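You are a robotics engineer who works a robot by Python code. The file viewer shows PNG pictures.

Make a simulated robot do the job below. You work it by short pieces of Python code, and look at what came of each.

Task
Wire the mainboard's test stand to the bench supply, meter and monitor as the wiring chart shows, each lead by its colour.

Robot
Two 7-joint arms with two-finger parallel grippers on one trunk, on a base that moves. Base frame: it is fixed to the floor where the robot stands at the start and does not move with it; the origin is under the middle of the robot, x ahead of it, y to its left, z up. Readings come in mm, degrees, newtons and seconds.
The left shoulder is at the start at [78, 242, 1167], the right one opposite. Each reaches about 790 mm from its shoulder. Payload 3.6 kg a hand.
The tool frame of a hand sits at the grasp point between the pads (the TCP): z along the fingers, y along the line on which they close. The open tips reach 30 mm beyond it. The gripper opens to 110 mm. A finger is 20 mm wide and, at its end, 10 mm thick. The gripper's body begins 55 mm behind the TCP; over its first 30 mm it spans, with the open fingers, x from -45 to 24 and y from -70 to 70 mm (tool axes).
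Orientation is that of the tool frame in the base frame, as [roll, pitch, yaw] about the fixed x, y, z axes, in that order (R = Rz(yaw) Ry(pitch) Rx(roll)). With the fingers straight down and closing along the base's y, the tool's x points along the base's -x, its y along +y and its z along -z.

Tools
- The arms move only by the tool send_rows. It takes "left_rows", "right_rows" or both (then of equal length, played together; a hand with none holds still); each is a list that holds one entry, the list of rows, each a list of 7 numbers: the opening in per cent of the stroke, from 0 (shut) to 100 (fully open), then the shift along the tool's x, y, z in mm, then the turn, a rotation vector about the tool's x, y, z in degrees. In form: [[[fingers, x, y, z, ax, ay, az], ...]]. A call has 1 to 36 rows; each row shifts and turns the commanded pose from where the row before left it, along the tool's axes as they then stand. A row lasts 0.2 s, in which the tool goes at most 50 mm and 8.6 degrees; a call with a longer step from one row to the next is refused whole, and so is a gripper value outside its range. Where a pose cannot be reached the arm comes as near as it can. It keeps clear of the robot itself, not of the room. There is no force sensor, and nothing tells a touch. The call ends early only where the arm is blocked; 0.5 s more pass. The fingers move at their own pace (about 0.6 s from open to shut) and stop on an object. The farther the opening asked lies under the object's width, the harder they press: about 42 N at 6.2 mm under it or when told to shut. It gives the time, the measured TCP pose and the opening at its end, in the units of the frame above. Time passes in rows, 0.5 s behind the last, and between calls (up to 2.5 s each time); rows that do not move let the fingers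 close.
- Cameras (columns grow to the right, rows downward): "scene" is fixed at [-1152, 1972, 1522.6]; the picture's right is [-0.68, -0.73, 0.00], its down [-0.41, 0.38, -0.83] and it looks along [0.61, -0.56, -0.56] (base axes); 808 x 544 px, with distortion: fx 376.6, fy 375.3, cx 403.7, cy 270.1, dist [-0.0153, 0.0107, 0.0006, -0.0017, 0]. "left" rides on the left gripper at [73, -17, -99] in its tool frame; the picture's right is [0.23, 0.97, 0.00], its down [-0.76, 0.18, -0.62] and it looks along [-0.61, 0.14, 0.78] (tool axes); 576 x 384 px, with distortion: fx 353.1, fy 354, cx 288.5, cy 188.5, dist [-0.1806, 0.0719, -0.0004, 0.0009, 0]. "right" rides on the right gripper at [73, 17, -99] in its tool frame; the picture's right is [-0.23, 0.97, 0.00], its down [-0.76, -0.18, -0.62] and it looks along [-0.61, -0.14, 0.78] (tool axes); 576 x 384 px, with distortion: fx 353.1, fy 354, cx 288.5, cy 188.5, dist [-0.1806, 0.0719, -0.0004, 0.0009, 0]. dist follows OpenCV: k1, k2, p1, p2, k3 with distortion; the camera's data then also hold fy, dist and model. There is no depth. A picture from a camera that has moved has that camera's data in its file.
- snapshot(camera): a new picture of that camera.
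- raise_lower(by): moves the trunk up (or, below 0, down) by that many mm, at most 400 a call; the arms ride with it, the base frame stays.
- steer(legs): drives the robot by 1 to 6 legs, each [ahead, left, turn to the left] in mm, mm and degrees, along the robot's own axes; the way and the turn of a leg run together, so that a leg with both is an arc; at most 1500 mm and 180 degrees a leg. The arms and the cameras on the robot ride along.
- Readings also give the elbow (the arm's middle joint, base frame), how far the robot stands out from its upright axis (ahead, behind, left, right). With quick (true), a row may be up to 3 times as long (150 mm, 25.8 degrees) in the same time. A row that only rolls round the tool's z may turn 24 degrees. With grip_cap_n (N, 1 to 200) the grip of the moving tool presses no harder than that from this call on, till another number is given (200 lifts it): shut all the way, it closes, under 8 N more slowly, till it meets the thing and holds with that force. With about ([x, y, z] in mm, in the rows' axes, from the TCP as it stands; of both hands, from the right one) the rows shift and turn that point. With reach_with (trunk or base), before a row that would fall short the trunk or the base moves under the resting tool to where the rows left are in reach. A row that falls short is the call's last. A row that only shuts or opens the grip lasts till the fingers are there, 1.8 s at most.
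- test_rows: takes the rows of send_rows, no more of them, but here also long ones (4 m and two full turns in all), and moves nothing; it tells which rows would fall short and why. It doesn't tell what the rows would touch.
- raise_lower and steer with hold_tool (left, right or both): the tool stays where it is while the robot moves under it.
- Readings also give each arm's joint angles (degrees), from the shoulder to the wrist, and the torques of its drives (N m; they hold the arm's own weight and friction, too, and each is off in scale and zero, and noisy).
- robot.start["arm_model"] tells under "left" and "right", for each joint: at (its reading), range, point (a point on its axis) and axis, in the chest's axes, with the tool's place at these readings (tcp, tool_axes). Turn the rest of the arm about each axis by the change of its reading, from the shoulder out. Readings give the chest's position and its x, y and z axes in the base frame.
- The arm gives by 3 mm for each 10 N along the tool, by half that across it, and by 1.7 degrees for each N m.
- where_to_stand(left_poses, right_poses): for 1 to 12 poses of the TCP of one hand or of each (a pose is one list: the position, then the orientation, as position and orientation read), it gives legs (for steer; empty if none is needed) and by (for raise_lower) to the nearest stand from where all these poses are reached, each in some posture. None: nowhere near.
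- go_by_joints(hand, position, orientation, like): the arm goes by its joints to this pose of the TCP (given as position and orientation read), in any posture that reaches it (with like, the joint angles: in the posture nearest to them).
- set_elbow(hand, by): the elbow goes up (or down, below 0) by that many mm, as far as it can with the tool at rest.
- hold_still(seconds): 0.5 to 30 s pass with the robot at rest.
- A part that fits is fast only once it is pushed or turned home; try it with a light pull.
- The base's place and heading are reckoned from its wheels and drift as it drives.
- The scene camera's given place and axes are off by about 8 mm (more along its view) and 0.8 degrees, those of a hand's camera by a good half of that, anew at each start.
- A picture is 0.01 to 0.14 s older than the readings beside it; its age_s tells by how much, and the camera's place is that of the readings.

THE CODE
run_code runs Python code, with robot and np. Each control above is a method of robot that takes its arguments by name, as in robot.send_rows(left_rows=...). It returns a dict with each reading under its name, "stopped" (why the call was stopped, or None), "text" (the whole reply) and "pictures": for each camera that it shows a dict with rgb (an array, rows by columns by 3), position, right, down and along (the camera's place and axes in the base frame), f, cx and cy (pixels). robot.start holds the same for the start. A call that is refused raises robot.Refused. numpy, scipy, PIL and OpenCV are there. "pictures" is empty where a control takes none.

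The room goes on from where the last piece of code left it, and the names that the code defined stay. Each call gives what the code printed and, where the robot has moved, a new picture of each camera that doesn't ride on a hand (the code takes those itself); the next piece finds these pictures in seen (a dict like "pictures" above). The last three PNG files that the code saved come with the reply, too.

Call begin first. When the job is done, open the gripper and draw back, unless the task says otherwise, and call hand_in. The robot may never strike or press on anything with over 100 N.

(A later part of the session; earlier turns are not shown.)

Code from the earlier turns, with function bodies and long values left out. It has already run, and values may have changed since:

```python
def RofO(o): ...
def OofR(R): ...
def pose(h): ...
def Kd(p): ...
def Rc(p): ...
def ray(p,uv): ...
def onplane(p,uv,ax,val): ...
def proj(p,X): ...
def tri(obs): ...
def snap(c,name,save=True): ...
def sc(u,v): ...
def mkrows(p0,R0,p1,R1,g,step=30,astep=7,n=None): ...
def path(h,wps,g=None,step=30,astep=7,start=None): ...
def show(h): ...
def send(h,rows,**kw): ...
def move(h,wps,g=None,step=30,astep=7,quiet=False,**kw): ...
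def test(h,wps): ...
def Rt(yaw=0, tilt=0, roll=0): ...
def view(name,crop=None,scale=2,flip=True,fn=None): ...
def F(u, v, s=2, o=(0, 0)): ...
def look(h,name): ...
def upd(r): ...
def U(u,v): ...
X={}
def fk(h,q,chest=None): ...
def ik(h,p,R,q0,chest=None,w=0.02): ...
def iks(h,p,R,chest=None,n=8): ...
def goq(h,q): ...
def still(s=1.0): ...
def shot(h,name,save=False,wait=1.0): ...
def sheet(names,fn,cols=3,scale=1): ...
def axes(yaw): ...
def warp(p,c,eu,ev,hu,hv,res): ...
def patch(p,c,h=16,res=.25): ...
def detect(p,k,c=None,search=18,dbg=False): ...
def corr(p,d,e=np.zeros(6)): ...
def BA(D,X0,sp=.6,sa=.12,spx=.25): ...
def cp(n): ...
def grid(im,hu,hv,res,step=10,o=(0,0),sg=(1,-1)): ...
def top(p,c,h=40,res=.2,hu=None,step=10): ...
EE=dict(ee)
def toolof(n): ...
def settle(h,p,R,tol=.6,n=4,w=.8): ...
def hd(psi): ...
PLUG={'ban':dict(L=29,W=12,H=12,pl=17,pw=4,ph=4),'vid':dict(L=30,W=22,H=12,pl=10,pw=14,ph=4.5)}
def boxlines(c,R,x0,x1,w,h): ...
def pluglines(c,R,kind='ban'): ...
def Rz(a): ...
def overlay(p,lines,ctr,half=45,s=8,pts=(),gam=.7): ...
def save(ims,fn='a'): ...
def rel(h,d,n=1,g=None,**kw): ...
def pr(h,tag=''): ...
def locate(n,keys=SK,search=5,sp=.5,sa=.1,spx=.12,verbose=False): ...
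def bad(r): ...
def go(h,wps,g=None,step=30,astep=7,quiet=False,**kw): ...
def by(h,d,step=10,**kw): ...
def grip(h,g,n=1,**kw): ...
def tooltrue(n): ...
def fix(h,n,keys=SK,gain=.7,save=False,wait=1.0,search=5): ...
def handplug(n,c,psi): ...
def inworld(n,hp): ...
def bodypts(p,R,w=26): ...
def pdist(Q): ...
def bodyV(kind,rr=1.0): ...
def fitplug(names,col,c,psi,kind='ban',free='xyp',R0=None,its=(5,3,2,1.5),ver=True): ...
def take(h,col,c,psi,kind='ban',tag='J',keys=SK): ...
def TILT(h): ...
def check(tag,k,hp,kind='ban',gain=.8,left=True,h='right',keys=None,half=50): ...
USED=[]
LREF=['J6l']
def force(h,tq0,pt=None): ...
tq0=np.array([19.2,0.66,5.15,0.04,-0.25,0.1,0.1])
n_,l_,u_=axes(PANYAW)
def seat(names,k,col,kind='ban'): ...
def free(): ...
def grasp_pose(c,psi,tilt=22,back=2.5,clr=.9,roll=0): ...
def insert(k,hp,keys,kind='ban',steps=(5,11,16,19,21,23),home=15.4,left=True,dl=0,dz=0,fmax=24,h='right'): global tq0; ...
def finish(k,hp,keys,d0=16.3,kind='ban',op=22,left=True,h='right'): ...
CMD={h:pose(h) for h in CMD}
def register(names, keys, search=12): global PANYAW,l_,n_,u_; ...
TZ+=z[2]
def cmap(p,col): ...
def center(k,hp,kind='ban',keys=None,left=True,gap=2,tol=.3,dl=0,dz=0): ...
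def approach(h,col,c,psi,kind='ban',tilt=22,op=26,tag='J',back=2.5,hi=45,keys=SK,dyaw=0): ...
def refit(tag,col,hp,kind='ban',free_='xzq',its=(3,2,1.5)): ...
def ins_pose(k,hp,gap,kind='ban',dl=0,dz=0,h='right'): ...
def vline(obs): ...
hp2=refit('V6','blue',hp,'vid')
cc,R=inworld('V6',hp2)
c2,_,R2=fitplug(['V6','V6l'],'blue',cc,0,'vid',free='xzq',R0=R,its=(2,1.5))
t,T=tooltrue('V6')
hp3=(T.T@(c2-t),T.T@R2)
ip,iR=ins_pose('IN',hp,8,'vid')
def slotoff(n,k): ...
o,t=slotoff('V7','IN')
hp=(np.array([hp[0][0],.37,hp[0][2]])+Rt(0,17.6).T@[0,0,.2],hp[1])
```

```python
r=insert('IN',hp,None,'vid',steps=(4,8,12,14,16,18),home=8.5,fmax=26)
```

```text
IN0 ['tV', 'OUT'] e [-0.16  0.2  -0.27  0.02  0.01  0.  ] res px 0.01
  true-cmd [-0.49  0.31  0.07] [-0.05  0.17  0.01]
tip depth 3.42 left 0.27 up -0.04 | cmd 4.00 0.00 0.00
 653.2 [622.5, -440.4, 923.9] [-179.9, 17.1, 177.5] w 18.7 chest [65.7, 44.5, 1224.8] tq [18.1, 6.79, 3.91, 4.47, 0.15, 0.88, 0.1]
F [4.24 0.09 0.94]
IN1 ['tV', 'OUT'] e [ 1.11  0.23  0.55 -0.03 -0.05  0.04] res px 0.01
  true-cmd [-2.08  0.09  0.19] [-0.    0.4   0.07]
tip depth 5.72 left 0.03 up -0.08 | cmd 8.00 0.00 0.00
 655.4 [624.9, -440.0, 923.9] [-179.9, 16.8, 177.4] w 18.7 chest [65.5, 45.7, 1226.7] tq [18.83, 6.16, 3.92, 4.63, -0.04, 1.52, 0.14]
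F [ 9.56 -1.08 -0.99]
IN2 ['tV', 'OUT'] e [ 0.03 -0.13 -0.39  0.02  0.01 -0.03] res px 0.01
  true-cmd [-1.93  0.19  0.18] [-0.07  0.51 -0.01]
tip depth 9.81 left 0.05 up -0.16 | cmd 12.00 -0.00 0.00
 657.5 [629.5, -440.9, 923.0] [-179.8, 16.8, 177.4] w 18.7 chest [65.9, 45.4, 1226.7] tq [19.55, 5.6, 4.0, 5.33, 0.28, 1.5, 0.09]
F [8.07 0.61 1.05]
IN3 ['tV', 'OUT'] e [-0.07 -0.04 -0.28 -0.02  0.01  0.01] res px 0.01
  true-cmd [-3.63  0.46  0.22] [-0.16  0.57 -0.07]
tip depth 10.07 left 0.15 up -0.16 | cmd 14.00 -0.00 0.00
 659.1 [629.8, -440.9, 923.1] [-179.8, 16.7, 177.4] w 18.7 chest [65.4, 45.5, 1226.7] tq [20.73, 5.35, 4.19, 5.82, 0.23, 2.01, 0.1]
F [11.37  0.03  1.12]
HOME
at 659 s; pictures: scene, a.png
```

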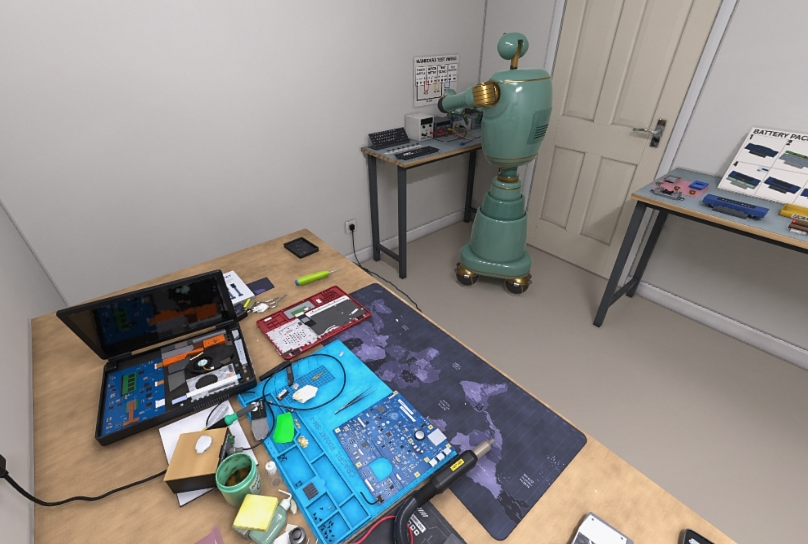

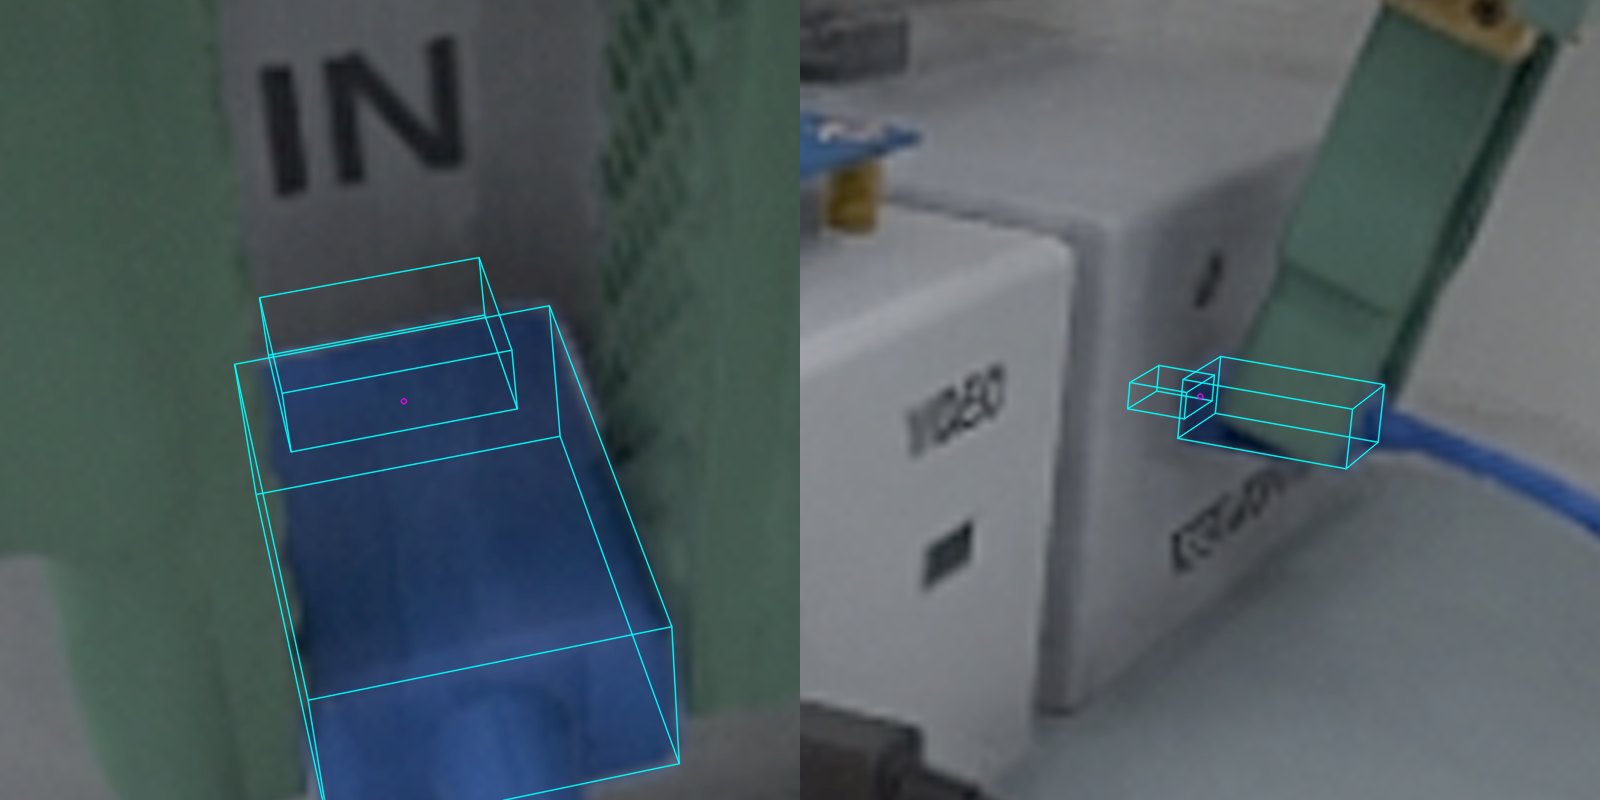

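```python
ip,iR=ins_pose('IN',hp,-16.5,'vid');go('right',[(ip,iR)],step=1,quiet=True);r=check('IN4','IN',hp,'vid',gain=0);print('F',force('right',tq0))
finish('IN',hp,None,d0=10.0,kind='vid',op=29)
fix('right','V8',free());fix('left','V8l',free(),save=True,wait=0)
save(seat(['V8','V8l'],'IN','blue','vid'),'b')
go('left',[([550,30,1030],Rt(-88,36)),([500,280,1060],Rt(-90,25))],step=25)
fix('left','W0l',free(),save=True)
```

```text
IN4 ['tV', 'OUT'] e [ 0.83  0.01 -0.36  0.05 -0.01 -0.04] res px 0.02
  true-cmd [-5.91  0.55  0.47] [-0.18  1.03 -0.04]
tip depth 10.07 left 0.13 up -0.21 | cmd 16.50 -0.00 0.00
 661.0 [628.5, -440.7, 924.3] [-179.9, 16.3, 177.4] w 18.6 chest [62.9, 44.7, 1226.2] tq [23.1, 4.37, 4.74, 6.64, 0.2, 3.09, 0.11]
F [18.57 -0.89  0.8 ]
FI1 ['tV', 'OUT'] e [-0.74 -0.48  0.44 -0.07  0.01  0.01] res px 0.02
  true-cmd [ 1.6   0.05 -0.21] [-0.   -0.2  -0.01]
tip depth 10.09 left 0.12 up -0.08 | cmd 8.40 0.00 0.00
 663.8 [629.0, -441.1, 923.4] [-179.9, 17.6, 177.4] w 18.6 chest [65.9, 45.5, 1225.0] tq [15.71, 7.66, 3.05, 3.52, 0.04, -0.23, 0.11]
F [-2.4   0.49  0.56]
FI3 ['tV', 'OUT'] e [-0.06 -0.05  0.23 -0.   -0.01 -0.  ] res px 0.0
  true-cmd [-0.4  -0.01  0.05] [0.09 0.21 0.09]
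tip depth 10.09 left 0.07 up -0.10 | cmd 10.60 -0.00 0.00
 666.3 [629.2, -441.2, 923.6] [-180.0, 17.2, 177.5] w 18.6 chest [66.1, 45.7, 1226.2] tq [19.31, 8.25, 4.21, 4.31, -0.33, 0.45, 0.13]
F [ 2.18 -1.42  3.6 ]
grip 31.6
  d [-1.26  0.9   1.72] right t 669.2 pos [580.1, -437.7, 970.8] ori [-179.9, 17.4, 177.5] w 31.6 q [46.9, 48.1, -17.8, 77.3, 85.9, -111.4, 40.7] elb [245.7, -419.1, 1078.5]
V8 ['tV', 'OUT'] e [-0.81  0.27  0.55  0.01  0.    0.01] res px 0.02
  true-cmd [-0.53  0.79  1.45] [0.02 0.06 0.04]
V8l ['tV'] e [-0.02  0.08 -0.26  0.03  0.01  0.  ] res px 0.01
  true-cmd [ 0.58 -0.67  0.14] [ 0.05  0.12 -0.05]
plug [ 642.37 -440.9   894.05] psi -2.7 pitch up 0.0 roll 0.0 n 113 med 0.1 grow 0.5
IN gap 0.12 left 0.21 up 0.01
  d [0.1 0.7 2.8] left t 674.4 pos [500.1, 280.7, 1062.8] ori [180.0, 25.2, 90.1] w 109.9 q [85.5, 58.3, -73.7, 102.5, 133.4, -96.4, -17.7] elb [272.0, 539.8, 1196.1]
W0l ['mV', 'tV'] e [-0.24  0.17 -0.38  0.02  0.04 -0.01] res px 0.04
  true-cmd [0.4  1.16 1.12] [-0.25 -0.03  0.16]
at 675 s; pictures: scene, V8l.png, b.png, W0l.png
```

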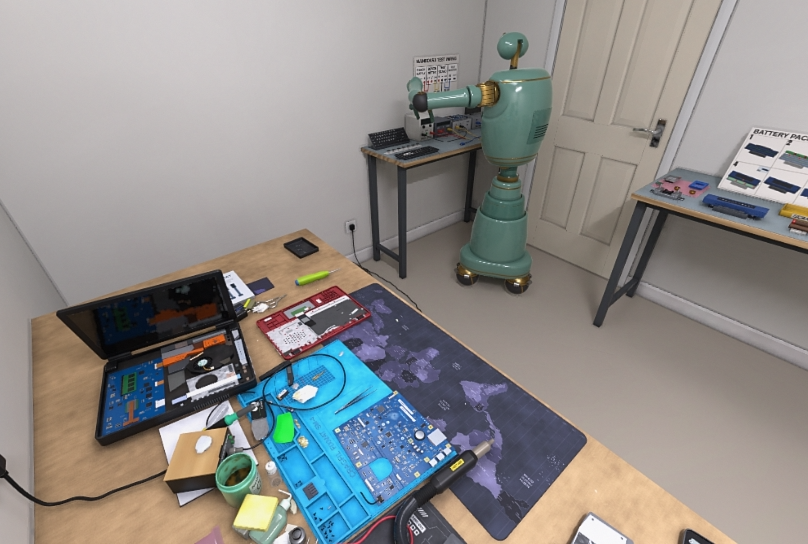

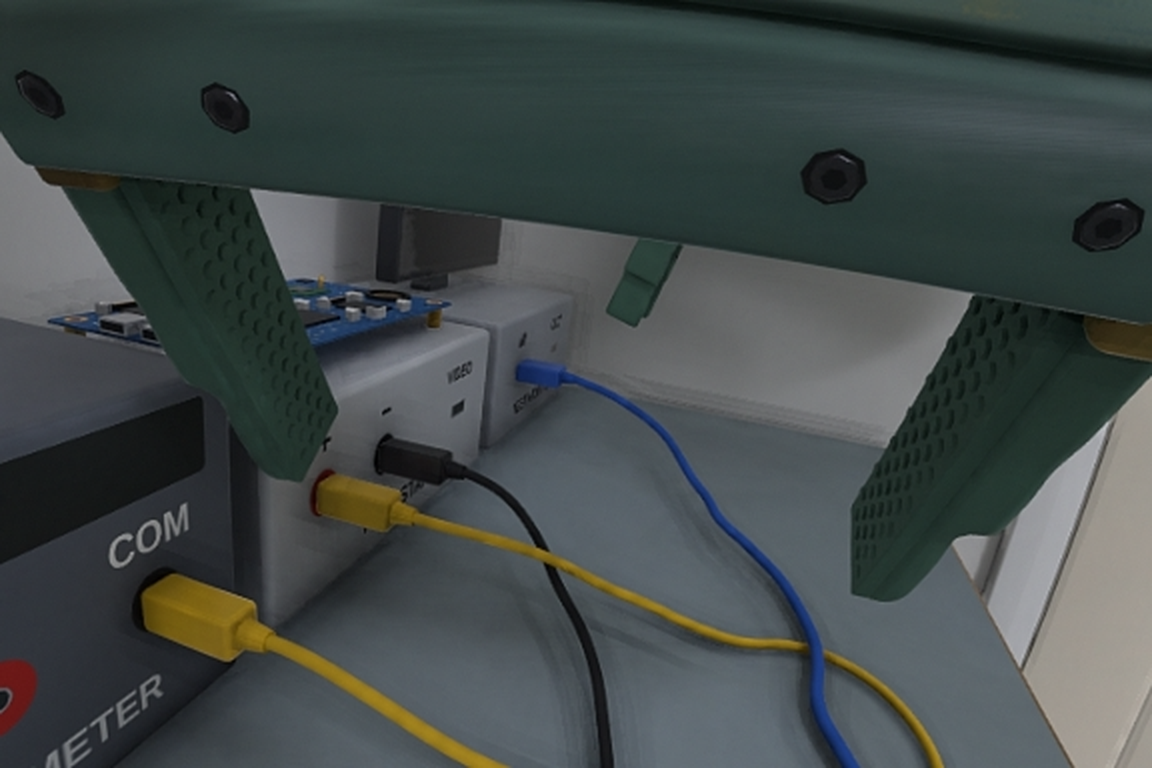

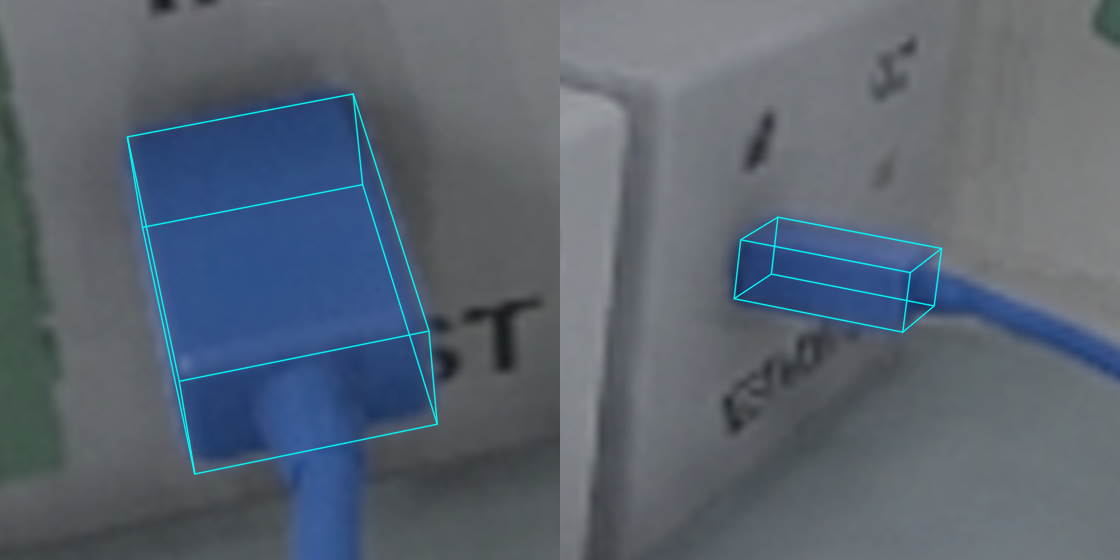

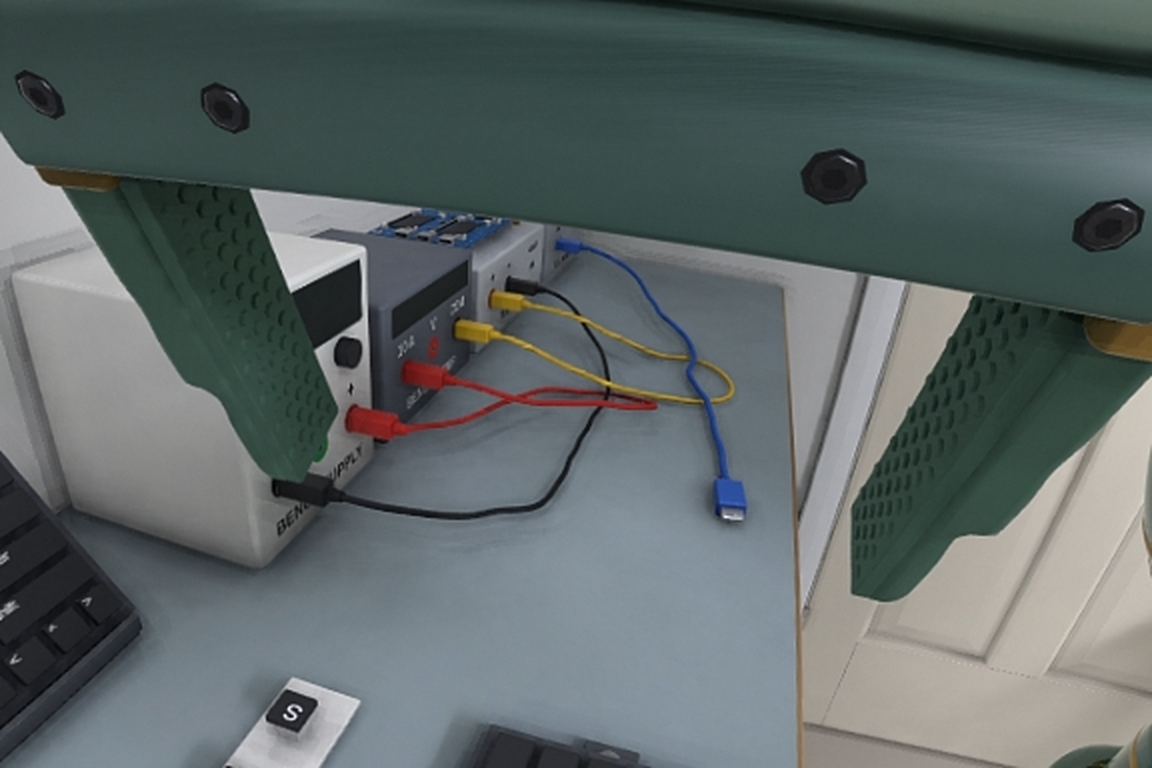

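```python
print(X)
print(USED, free())
print(onplane(cp('W0l'),F(729,493),2,TZ+7))
```

```text
{'s-': array([682.57, 110.08, 894.96]), 'sE': array([680.85,  72.16, 894.89]), 's+': array([679.07,  34.36, 894.86]), 'mA': array([675.59, -41.33, 894.77]), 'mV': array([673.53, -87.14, 894.68]), 'mC': array([ 671.48, -132.99,  894.59]), 't+': array([ 667.7 , -215.64,  894.47]), 't-': array([ 665.58, -261.69,  894.4 ]), 'tV': array([ 661.68, -339.53,  894.23]), 'IN': array([ 656.96, -441.79,  894.04]), 'rL': array([648.25, 108.72, 858.42]), 'kL': array([602.94,  53.11, 857.71]), 'yL': array([468.34,  34.63, 863.55]), 'bL': array([433.76, 165.38, 866.73]), 'rR': array([ 534.41, -431.6 ,  876.78]), 'kR': array([ 561.11, -482.92,  890.95]), 'yR': array([ 447.4 , -530.37,  848.63]), 'bR': array([ 415.  , -386.1 ,  862.17]), 'corner': array([ 367.8 , -567.91,  842.93]), 'OUT': array([ 653.19, -521.79,  894.04])}
['s+', 's-', 't-', 'mA', 't+', 'mC', 'IN'] ['sE', 'mV', 'tV', 'OUT']
[438.27 -20.67 857.6 ]
at 675 s; pictures: none, as the robot has not moved
```

```python
wps=[((560,-430,1030),Rt(0,17)),((520,-250,1040),Rt(30,17)),((450,-80,1020),Rt(80,17))]
test('right',[(np.array(p,float),R) for p,R in wps])
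c_est=onplane(cp('W0l'),F(729,493),2,TZ+7)
save([view('W0l')]) if False else None
```

```text
every row is in reach
at 675 s; pictures: scene
```

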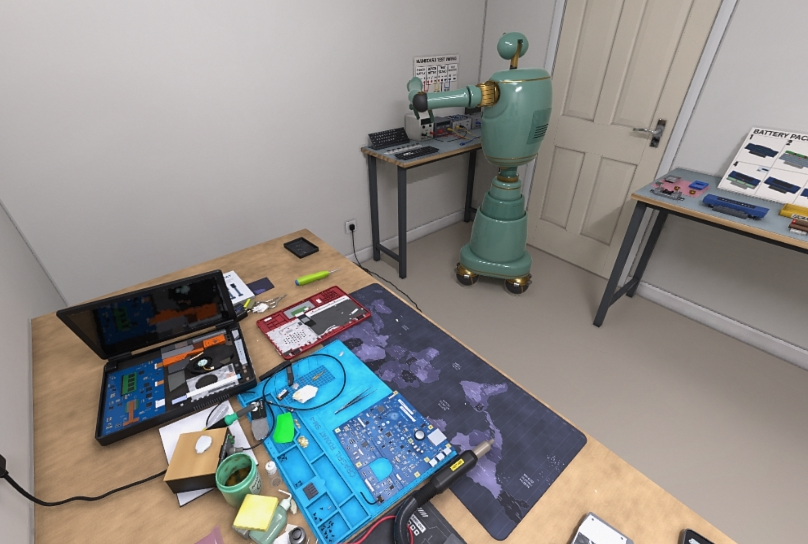

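```python
go('right',[(np.array(p,float),R) for p,R in wps],g=36,step=25)
fix('right','V0',free(),save=True)
shot('left','V0l',True,0)
```

```text
d [ 1.7 -2.1 -1.1] right t 679.6 pos [451.7, -82.1, 1018.9] ori [-179.6, 17.1, -99.8] w 39.6 q [53.7, 31.5, -41.2, 117.4, 119.9, -135.9, 35.1] elb [300.9, -343.2, 1051.4]
V0 ['sE', 'mV'] e [ 1.73  0.69 -0.16 -0.05 -0.05 -0.03] res px 0.07
  true-cmd [ 2.55 -2.12 -2.01] [ 0.18 -0.47 -0.08]
at 681 s; pictures: scene, V0.png, V0l.png
```

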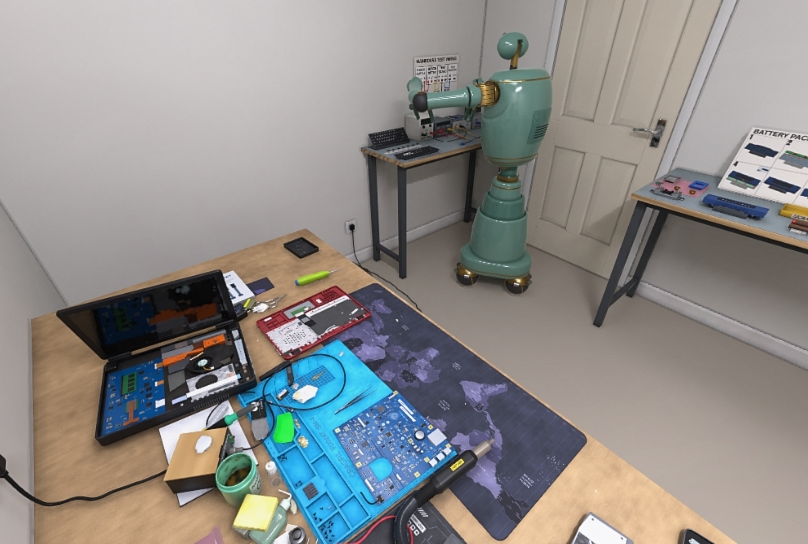

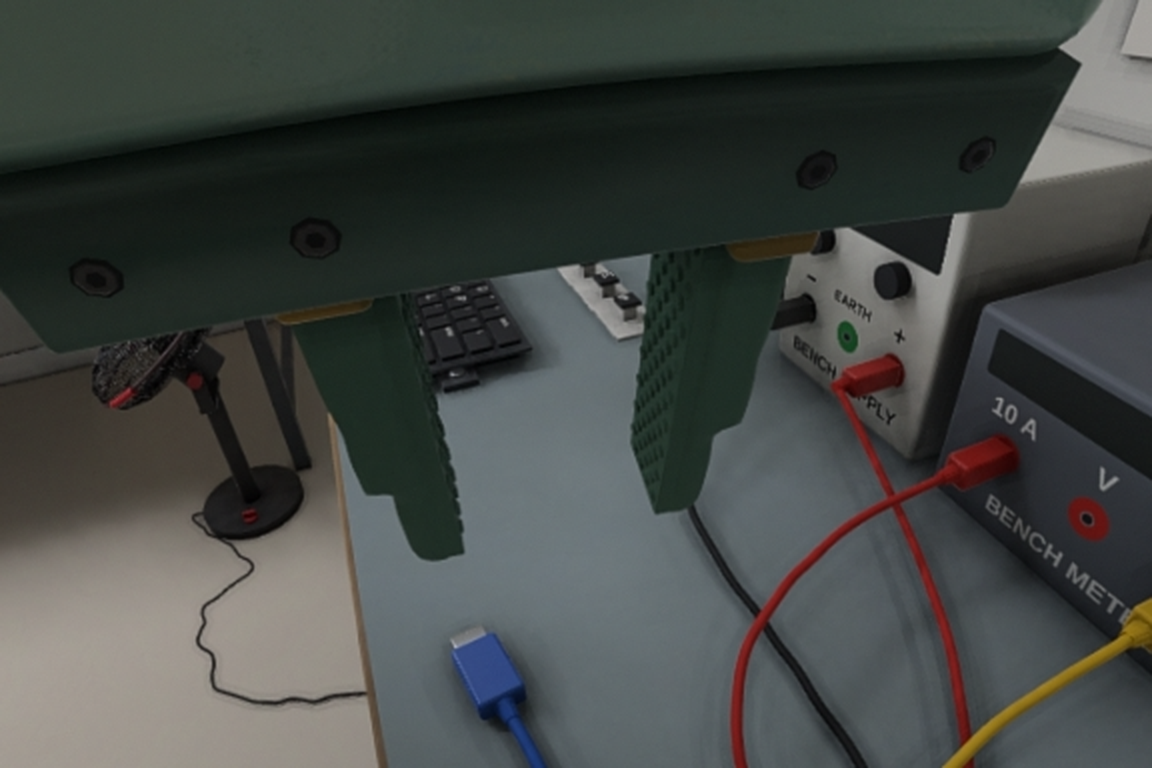

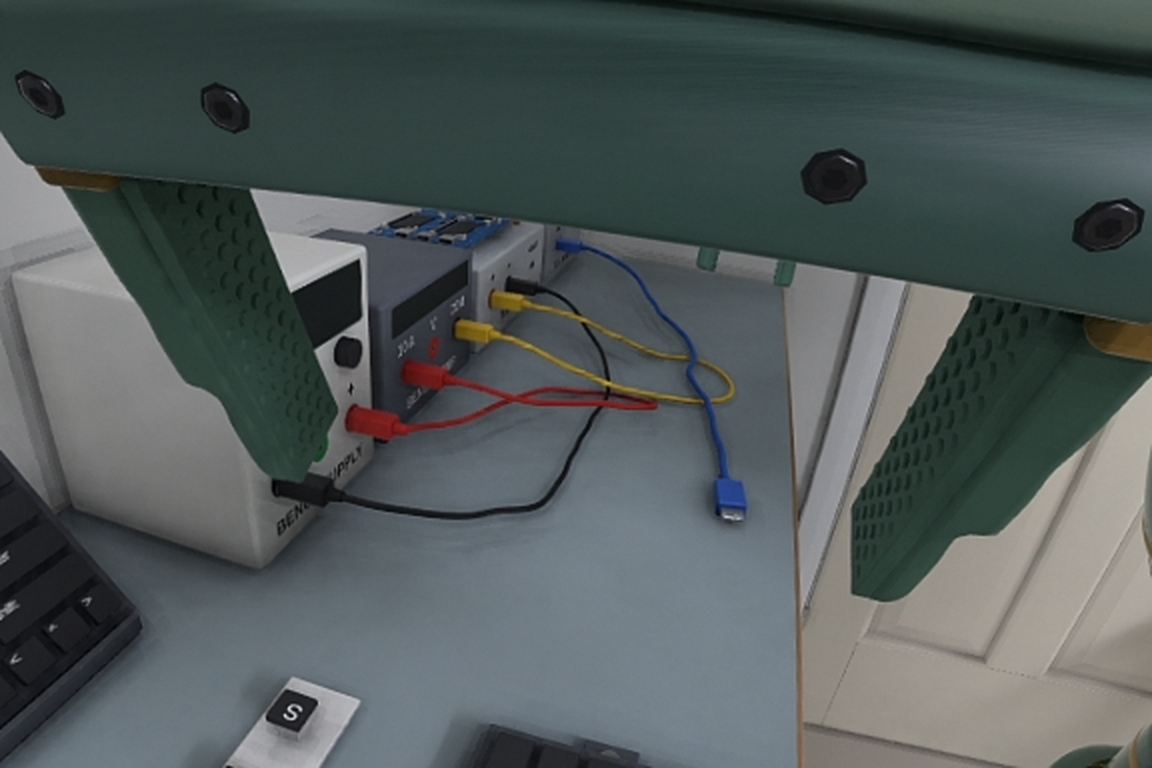

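```python
c0=onplane(cp('V0'),F(487,675),2,TZ+9);print(c0)
c,psi,R=fitplug(['V0'],'blue',[c0[0],c0[1],TZ+5],98,'vid',its=(7,5,3,2))
a=overlay(cp('V0'),pluglines(c,R,'vid'),c,half=40)
save([a])
view('V0l',crop=(340,225,390,275),scale=12,fn='tipl')
```

```text
[436.81 -20.64 859.6 ]
plug [437.52 -17.53 855.6 ] psi 96.3 pitch up 0.0 roll 0.0 n 66 med 0.06 grow 0.34
at 681 s; pictures: a.png, tipl.png
```

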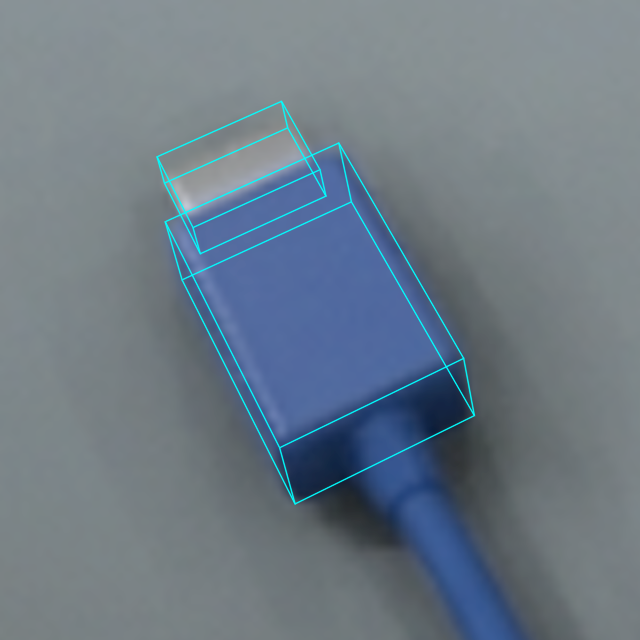

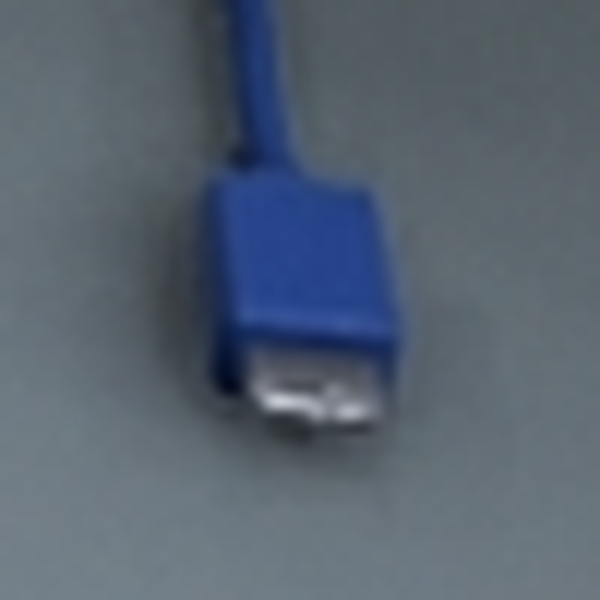

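```python
go('right',[(np.array([443,-50,960.]),Rt(psi,17))],g=36,step=20)
fix('right','V1',free())
c,psi,R=fitplug(['V1'],'blue',c,psi,'vid')
c,psi,hp=approach('right','blue',c,psi,'vid',tilt=17,op=36,tag='VA',keys=free(),hi=35)
```

```text
d [-3.3  1.1  2.7] right t 681.8 pos [439.7, -48.9, 962.7] ori [179.6, 17.0, -83.5] w 39.6 q [45.3, 23.1, -40.5, 112.4, 114.7, -139.9, 18.2] elb [285.6, -301.3, 1007.4]
V1 ['sE'] e [ 0.18 -0.05  0.22  0.01 -0.02 -0.01] res px 0.0
  true-cmd [-2.38  0.32  2.47] [0.01 0.39 0.26]
plug [436.74 -17.93 855.6 ] psi 96.3 pitch up 0.0 roll 0.0 n 81 med 0.07 grow 0.72
panel clearance 175.4
  d [ 0.72 -0.26 -1.82] right t 684.2 pos [438.7, -29.4, 901.3] ori [-179.9, 17.1, -83.7] w 39.6 q [34.9, 15.7, -37.1, 107.6, 97.8, -136.4, 6.7] elb [249.3, -265.0, 966.2]
  true-cmd [-0.78 -1.19 -3.19] [-0.03 -0.12 -0.14]
plug [435.23 -19.53 855.6 ] psi 96.3 pitch up 0.0 roll 0.0 n 101 med 0.1 grow 0.58
  true-cmd [-0.01  2.66  1.4 ] [ 0.09  0.03 -0.08]
plug [436.31 -16.16 855.6 ] psi 96.5 pitch up 0.0 roll 0.0 n 103 med 0.12 grow 0.64
  d [ 0.83 -1.54  1.38] right t 688.8 pos [438.4, -28.9, 884.5] ori [180.0, 17.0, -83.7] w 39.6 q [32.2, 14.3, -35.6, 106.1, 93.4, -134.9, 2.6] elb [241.4, -256.3, 954.9]
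  true-cmd [-0.03 -2.    0.41] [ 0.03 -0.02 -0.3 ]
plug [436.14 -18.54 855.6 ] psi 96.5 pitch up 0.0 roll 0.0 n 104 med 0.08 grow 0.45
in hand [-2.25  0.25 29.89]
at 690 s; pictures: scene, VA2.png
```

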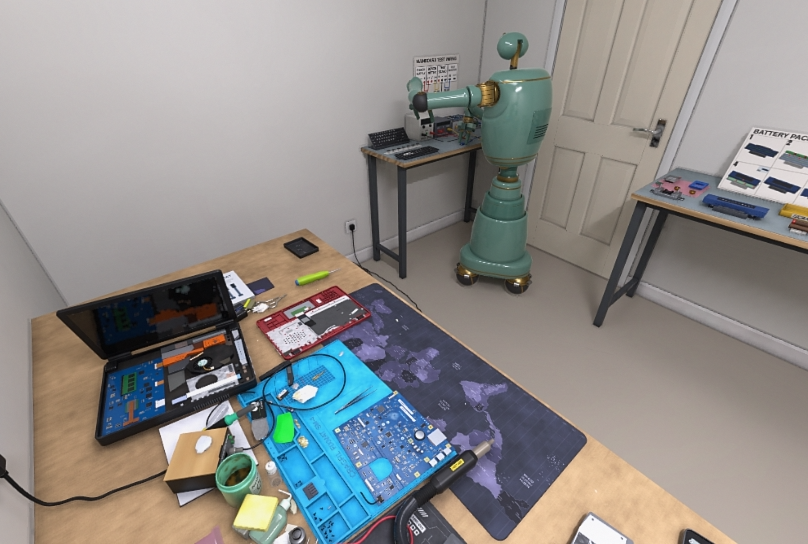

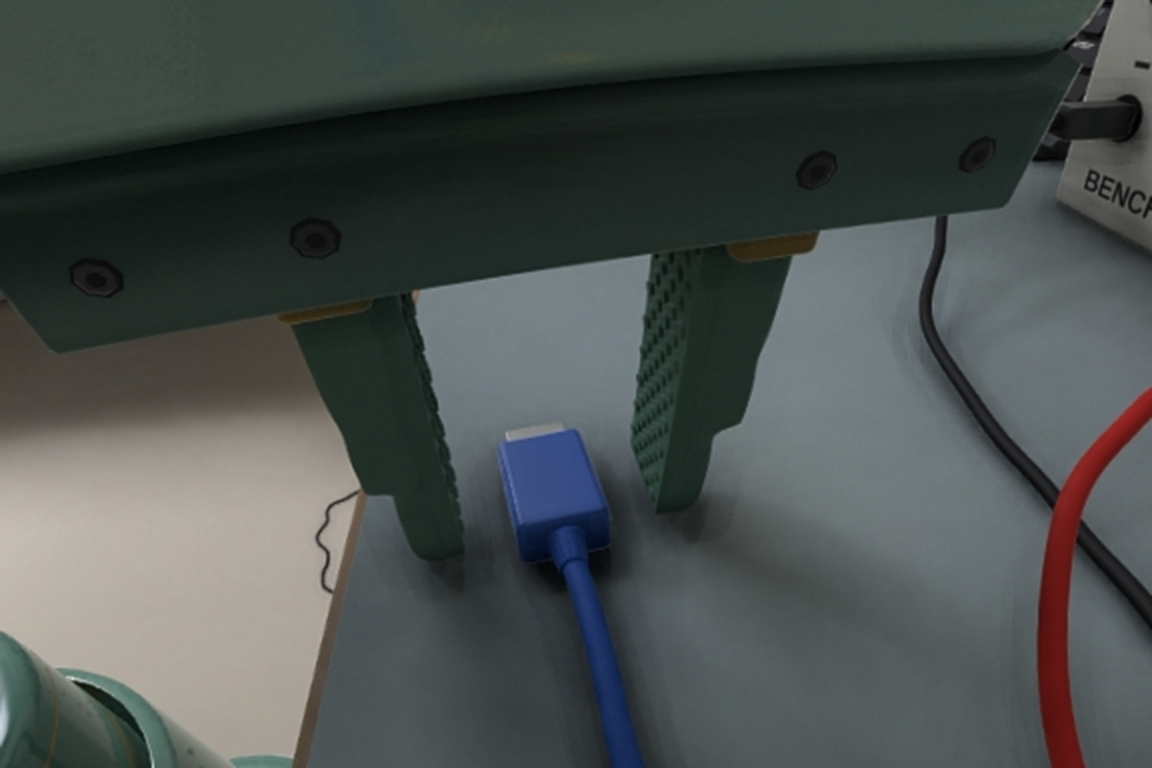

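```python
print('prev',hp2[0] if 'hp2' in globals() else None)
print(CMD['right'][0],grasp_pose(c,psi,17)[0])
fix('left','VAl',free(),gain=0,save=True)
fix('right','VA3',free(),gain=.3,wait=0)
c2,psi2,R2=fitplug(['VA3'],'blue',c,psi,'vid');print(handplug('VA3',c2,psi2)[0])
view('VAl',crop=(320,190,410,280),scale=8,fn='tipl')
```

```text
prev [-4.72  0.51 30.76]
[437.57 -27.84 883.21] [437.43 -29.74 883.12]
VAl ['mV', 'tV'] e [-0.17  0.2  -0.34  0.01  0.03 -0.01] res px 0.04
  true-cmd [0.09 0.57 0.3 ] [-0.15 -0.02  0.09]
  true-cmd [-0.02 -1.52  0.3 ] [ 0.02 -0.02 -0.26]
plug [436.15 -18.55 855.6 ] psi 96.6 pitch up 0.0 roll 0.0 n 105 med 0.09 grow 0.51
[-2.25  0.24 29.88]
at 691 s; pictures: scene, VAl.png, tipl.png
```

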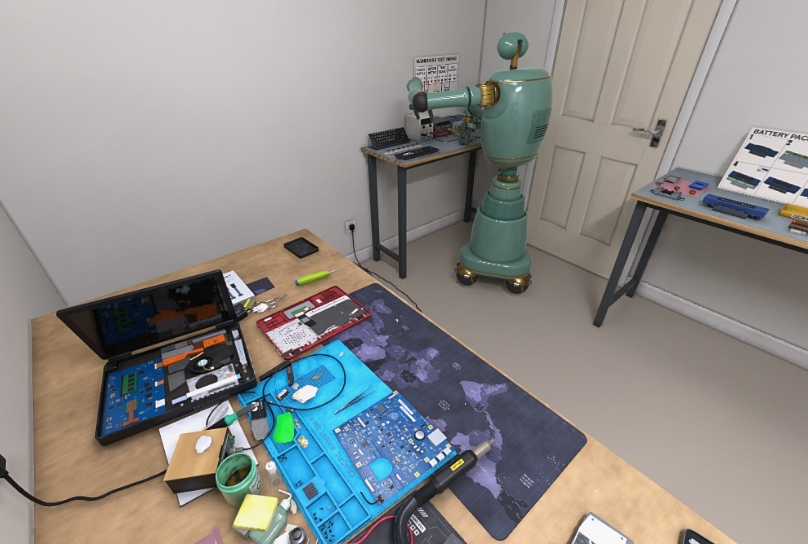

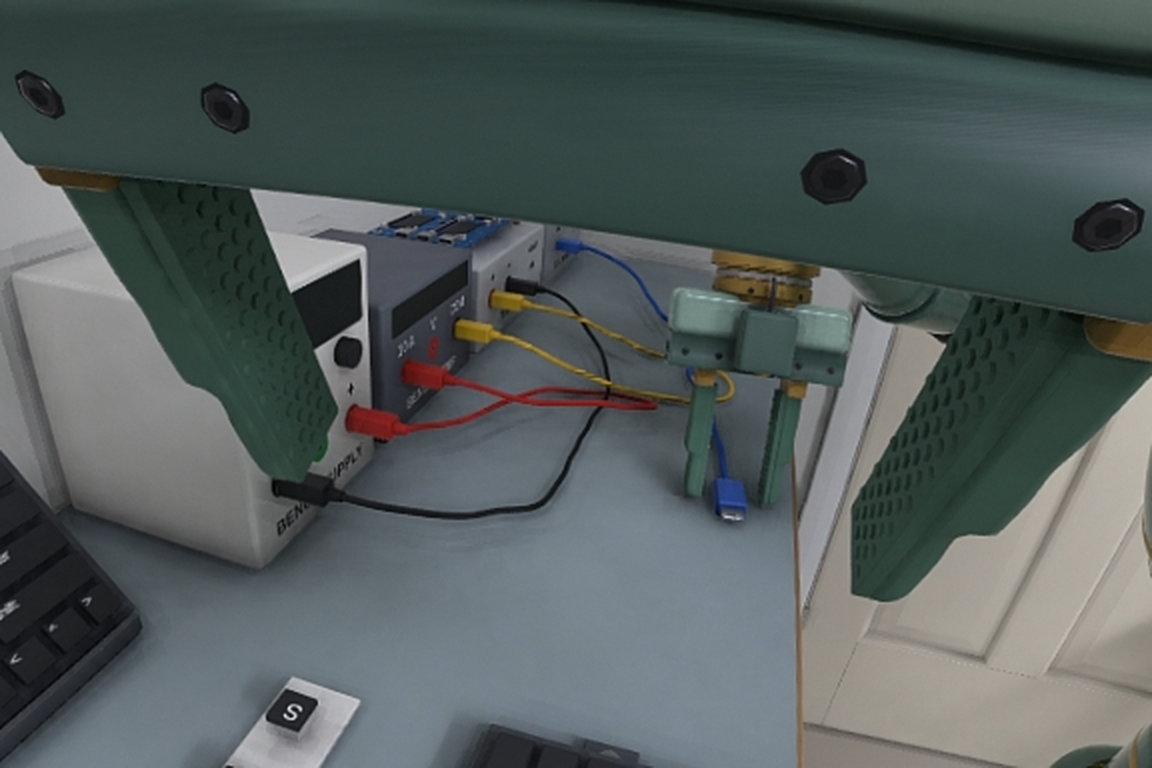

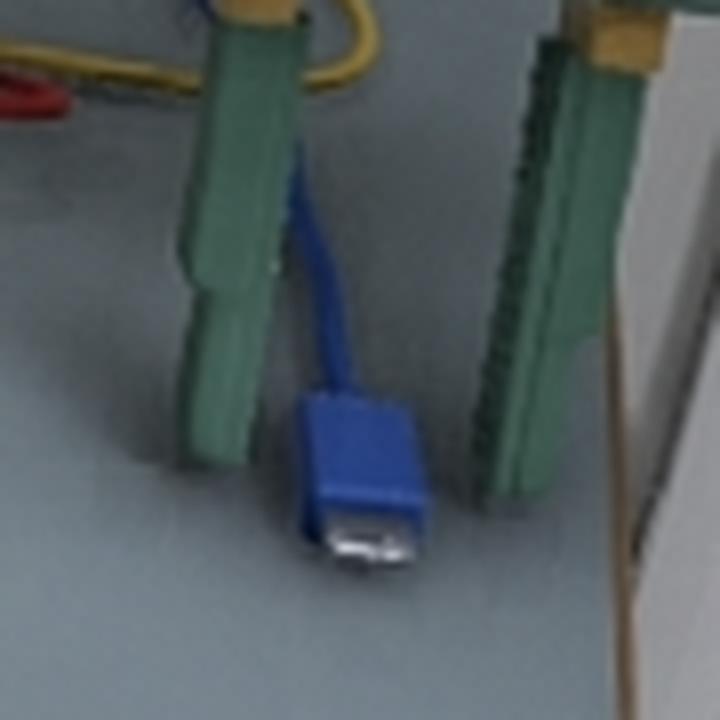

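```python
hp=take('right','blue',c,psi,'vid',tag='VT',keys=free()); hp=(hp[0]+[0,.37,0],hp[1])
cc,R=inworld('VT4',hp)
shot('left','VTl',False,0);EE['VTl']=EE['VAl']
save([overlay(cp('VT4'),pluglines(cc,R,'vid'),cc,half=55),overlay(cp('VTl'),pluglines(cc,R,'vid'),cc,half=25)])
view('VTl')
```

```text
true-cmd [-0.02 -1.25  0.25] [ 0.02 -0.02 -0.23]
plug [436.14 -18.51 855.6 ] psi 96.6 pitch up 0.0 roll 0.0 n 101 med 0.08 grow 0.41
in hand [-2.28  0.25 29.89]
grip 18.8
 692.8 [438.5, -28.2, 885.5] [-179.9, 17.0, -83.3] w 18.8 chest [65.5, 45.7, 1227.0] tq [11.88, 0.17, 2.2, 4.17, 0.2, 0.19, 0.12]
  d [ 0.24 -1.17  0.09] right t 693.9 pos [437.8, -29.5, 913.4] ori [-179.9, 17.0, -83.3] w 18.8 q [36.5, 16.2, -37.4, 108.7, 101.3, -138.8, 9.7] elb [257.2, -264.6, 972.5]
  true-cmd [ 0.81 -0.86 -0.48] [ 0.02 -0.07  0.34]
Traceback (most recent call last):
  File "code103", line 4, in <module>
    save([overlay(cp('VT4'),pluglines(cc,R,'vid'),cc,half=55),overlay(cp('VTl'),pluglines(cc,R,'vid'),cc,half=25)])
    ~~~~^^^^^^^^^^^^^^^^^^^^^^^^^^^^^^^^^^^^^^^^^^^^^^^^^^^^^^^^^^^^^^^^^^^^^^^^^^^^^^^^^^^^^^^^^^^^^^^^^^^^^^^^^^^
  File "code32", line 29, in save
    def save(ims,fn='a'): Image.fromarray(np.hstack(ims)).save(fn+'.png')
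                                          ~~~~~~~~~^^^^^
ValueError: all the input array dimensions except for the concatenation axis must match exactly, but along dimension 0, the array at index 0 has size 880 and the array at index 1 has size 400
at 695 s; pictures: scene
```

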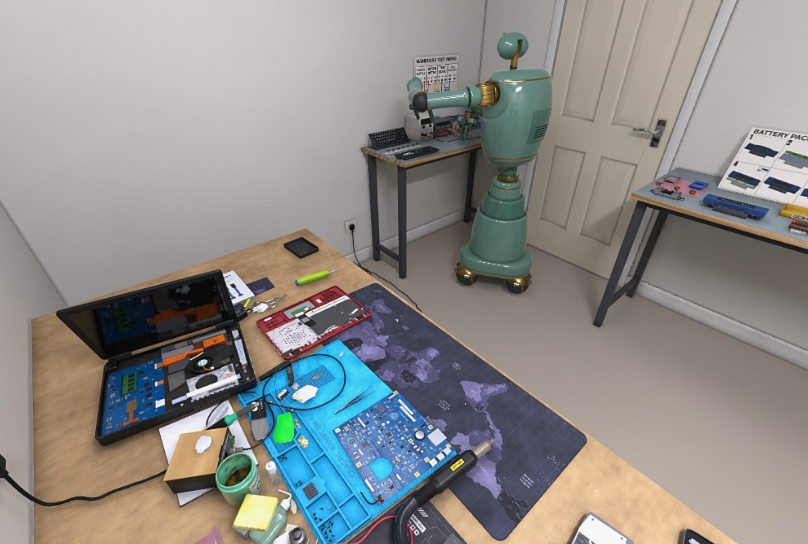

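```python
save([overlay(cp('VT4'),pluglines(cc,R,'vid'),cc,half=50),overlay(cp('VTl'),pluglines(cc,R,'vid'),cc,half=50)])
view('VTl');view('VT4')
print(hp)
```

```text
(array([-2.28,  0.37, 29.89]), array([[-0.96,  0.  , -0.29],
       [ 0.  ,  1.  ,  0.  ],
       [ 0.29,  0.  , -0.96]]))
at 695 s; pictures: a.png, VTl.png, VT4.png
```

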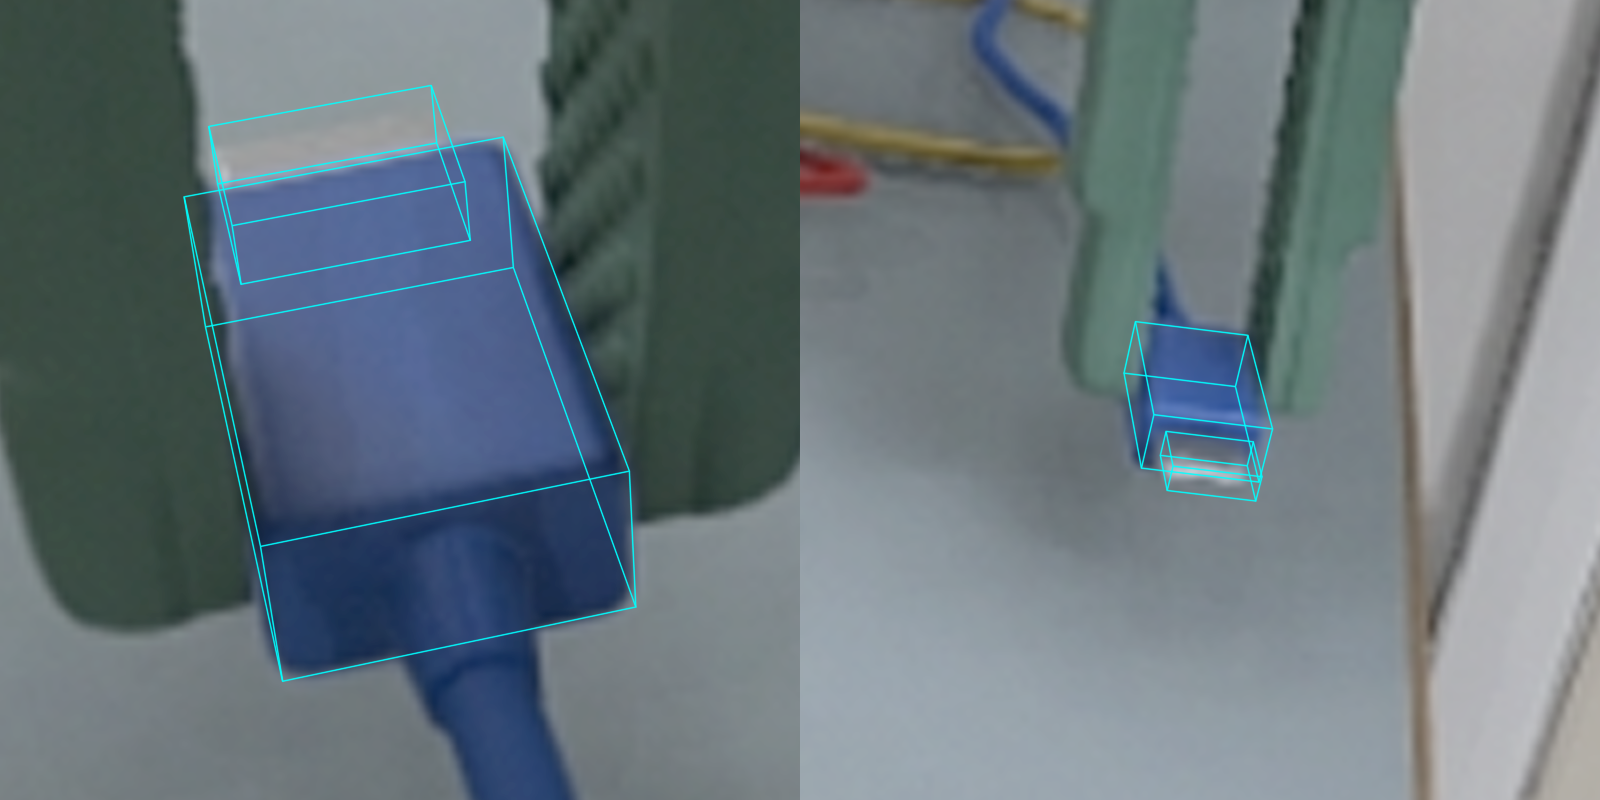

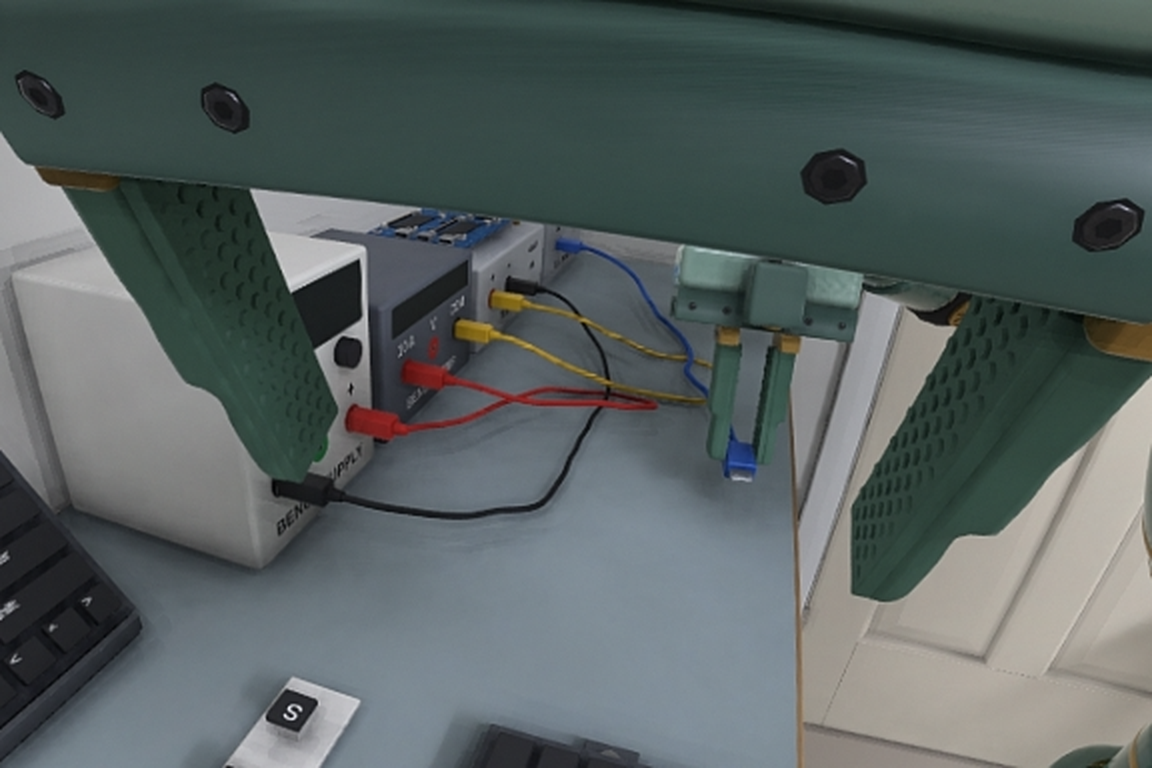

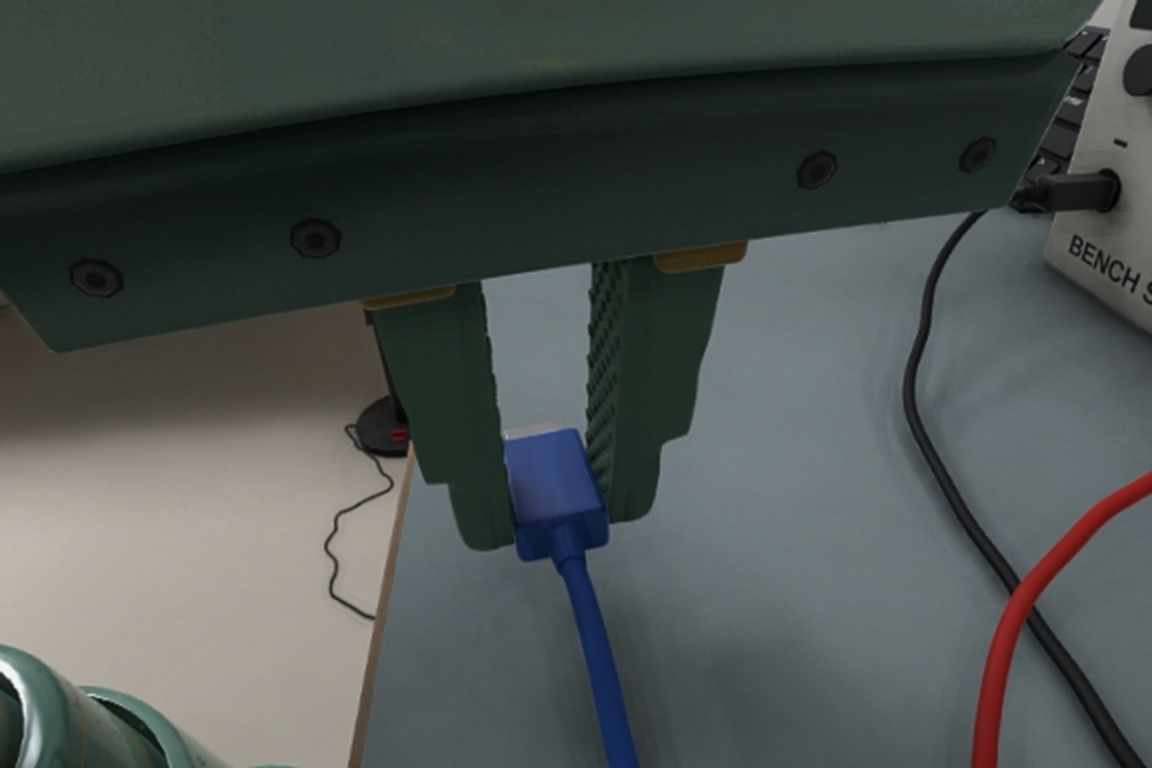

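```python
ip,iR=ins_pose('tV',hp,15,'vid');print(ip)
W=[(np.array([450,-70,965.]),Rt(90,17)),(np.array([480,-150,990.]),Rt(65,17)),(np.array([520,-240,995.]),Rt(30,17)),(np.array([560,-325,985.]),iR)]
test('right',W+[(ip,iR)])
go('right',W,step=15,astep=5)
fix('right','VC',free(),save=True)
shot('left','VCl',True,0)
```

```text
[ 611.3  -337.55  922.15]
every row is in reach
  d [-0.3 -0.1  2.5] right t 700.6 pos [559.7, -325.1, 987.5] ori [-179.5, 17.2, 177.6] w 18.8 q [44.6, 42.9, -21.2, 97.1, 90.9, -126.4, 67.3] elb [248.7, -400.5, 1054.4]
VC ['OUT'] e [ 0.41  0.12  0.31 -0.01 -0.04  0.03] res px 0.01
  true-cmd [ 0.11 -0.06  1.71] [-0.5  -0.19  0.26]
at 702 s; pictures: scene, VC.png, VCl.png
```

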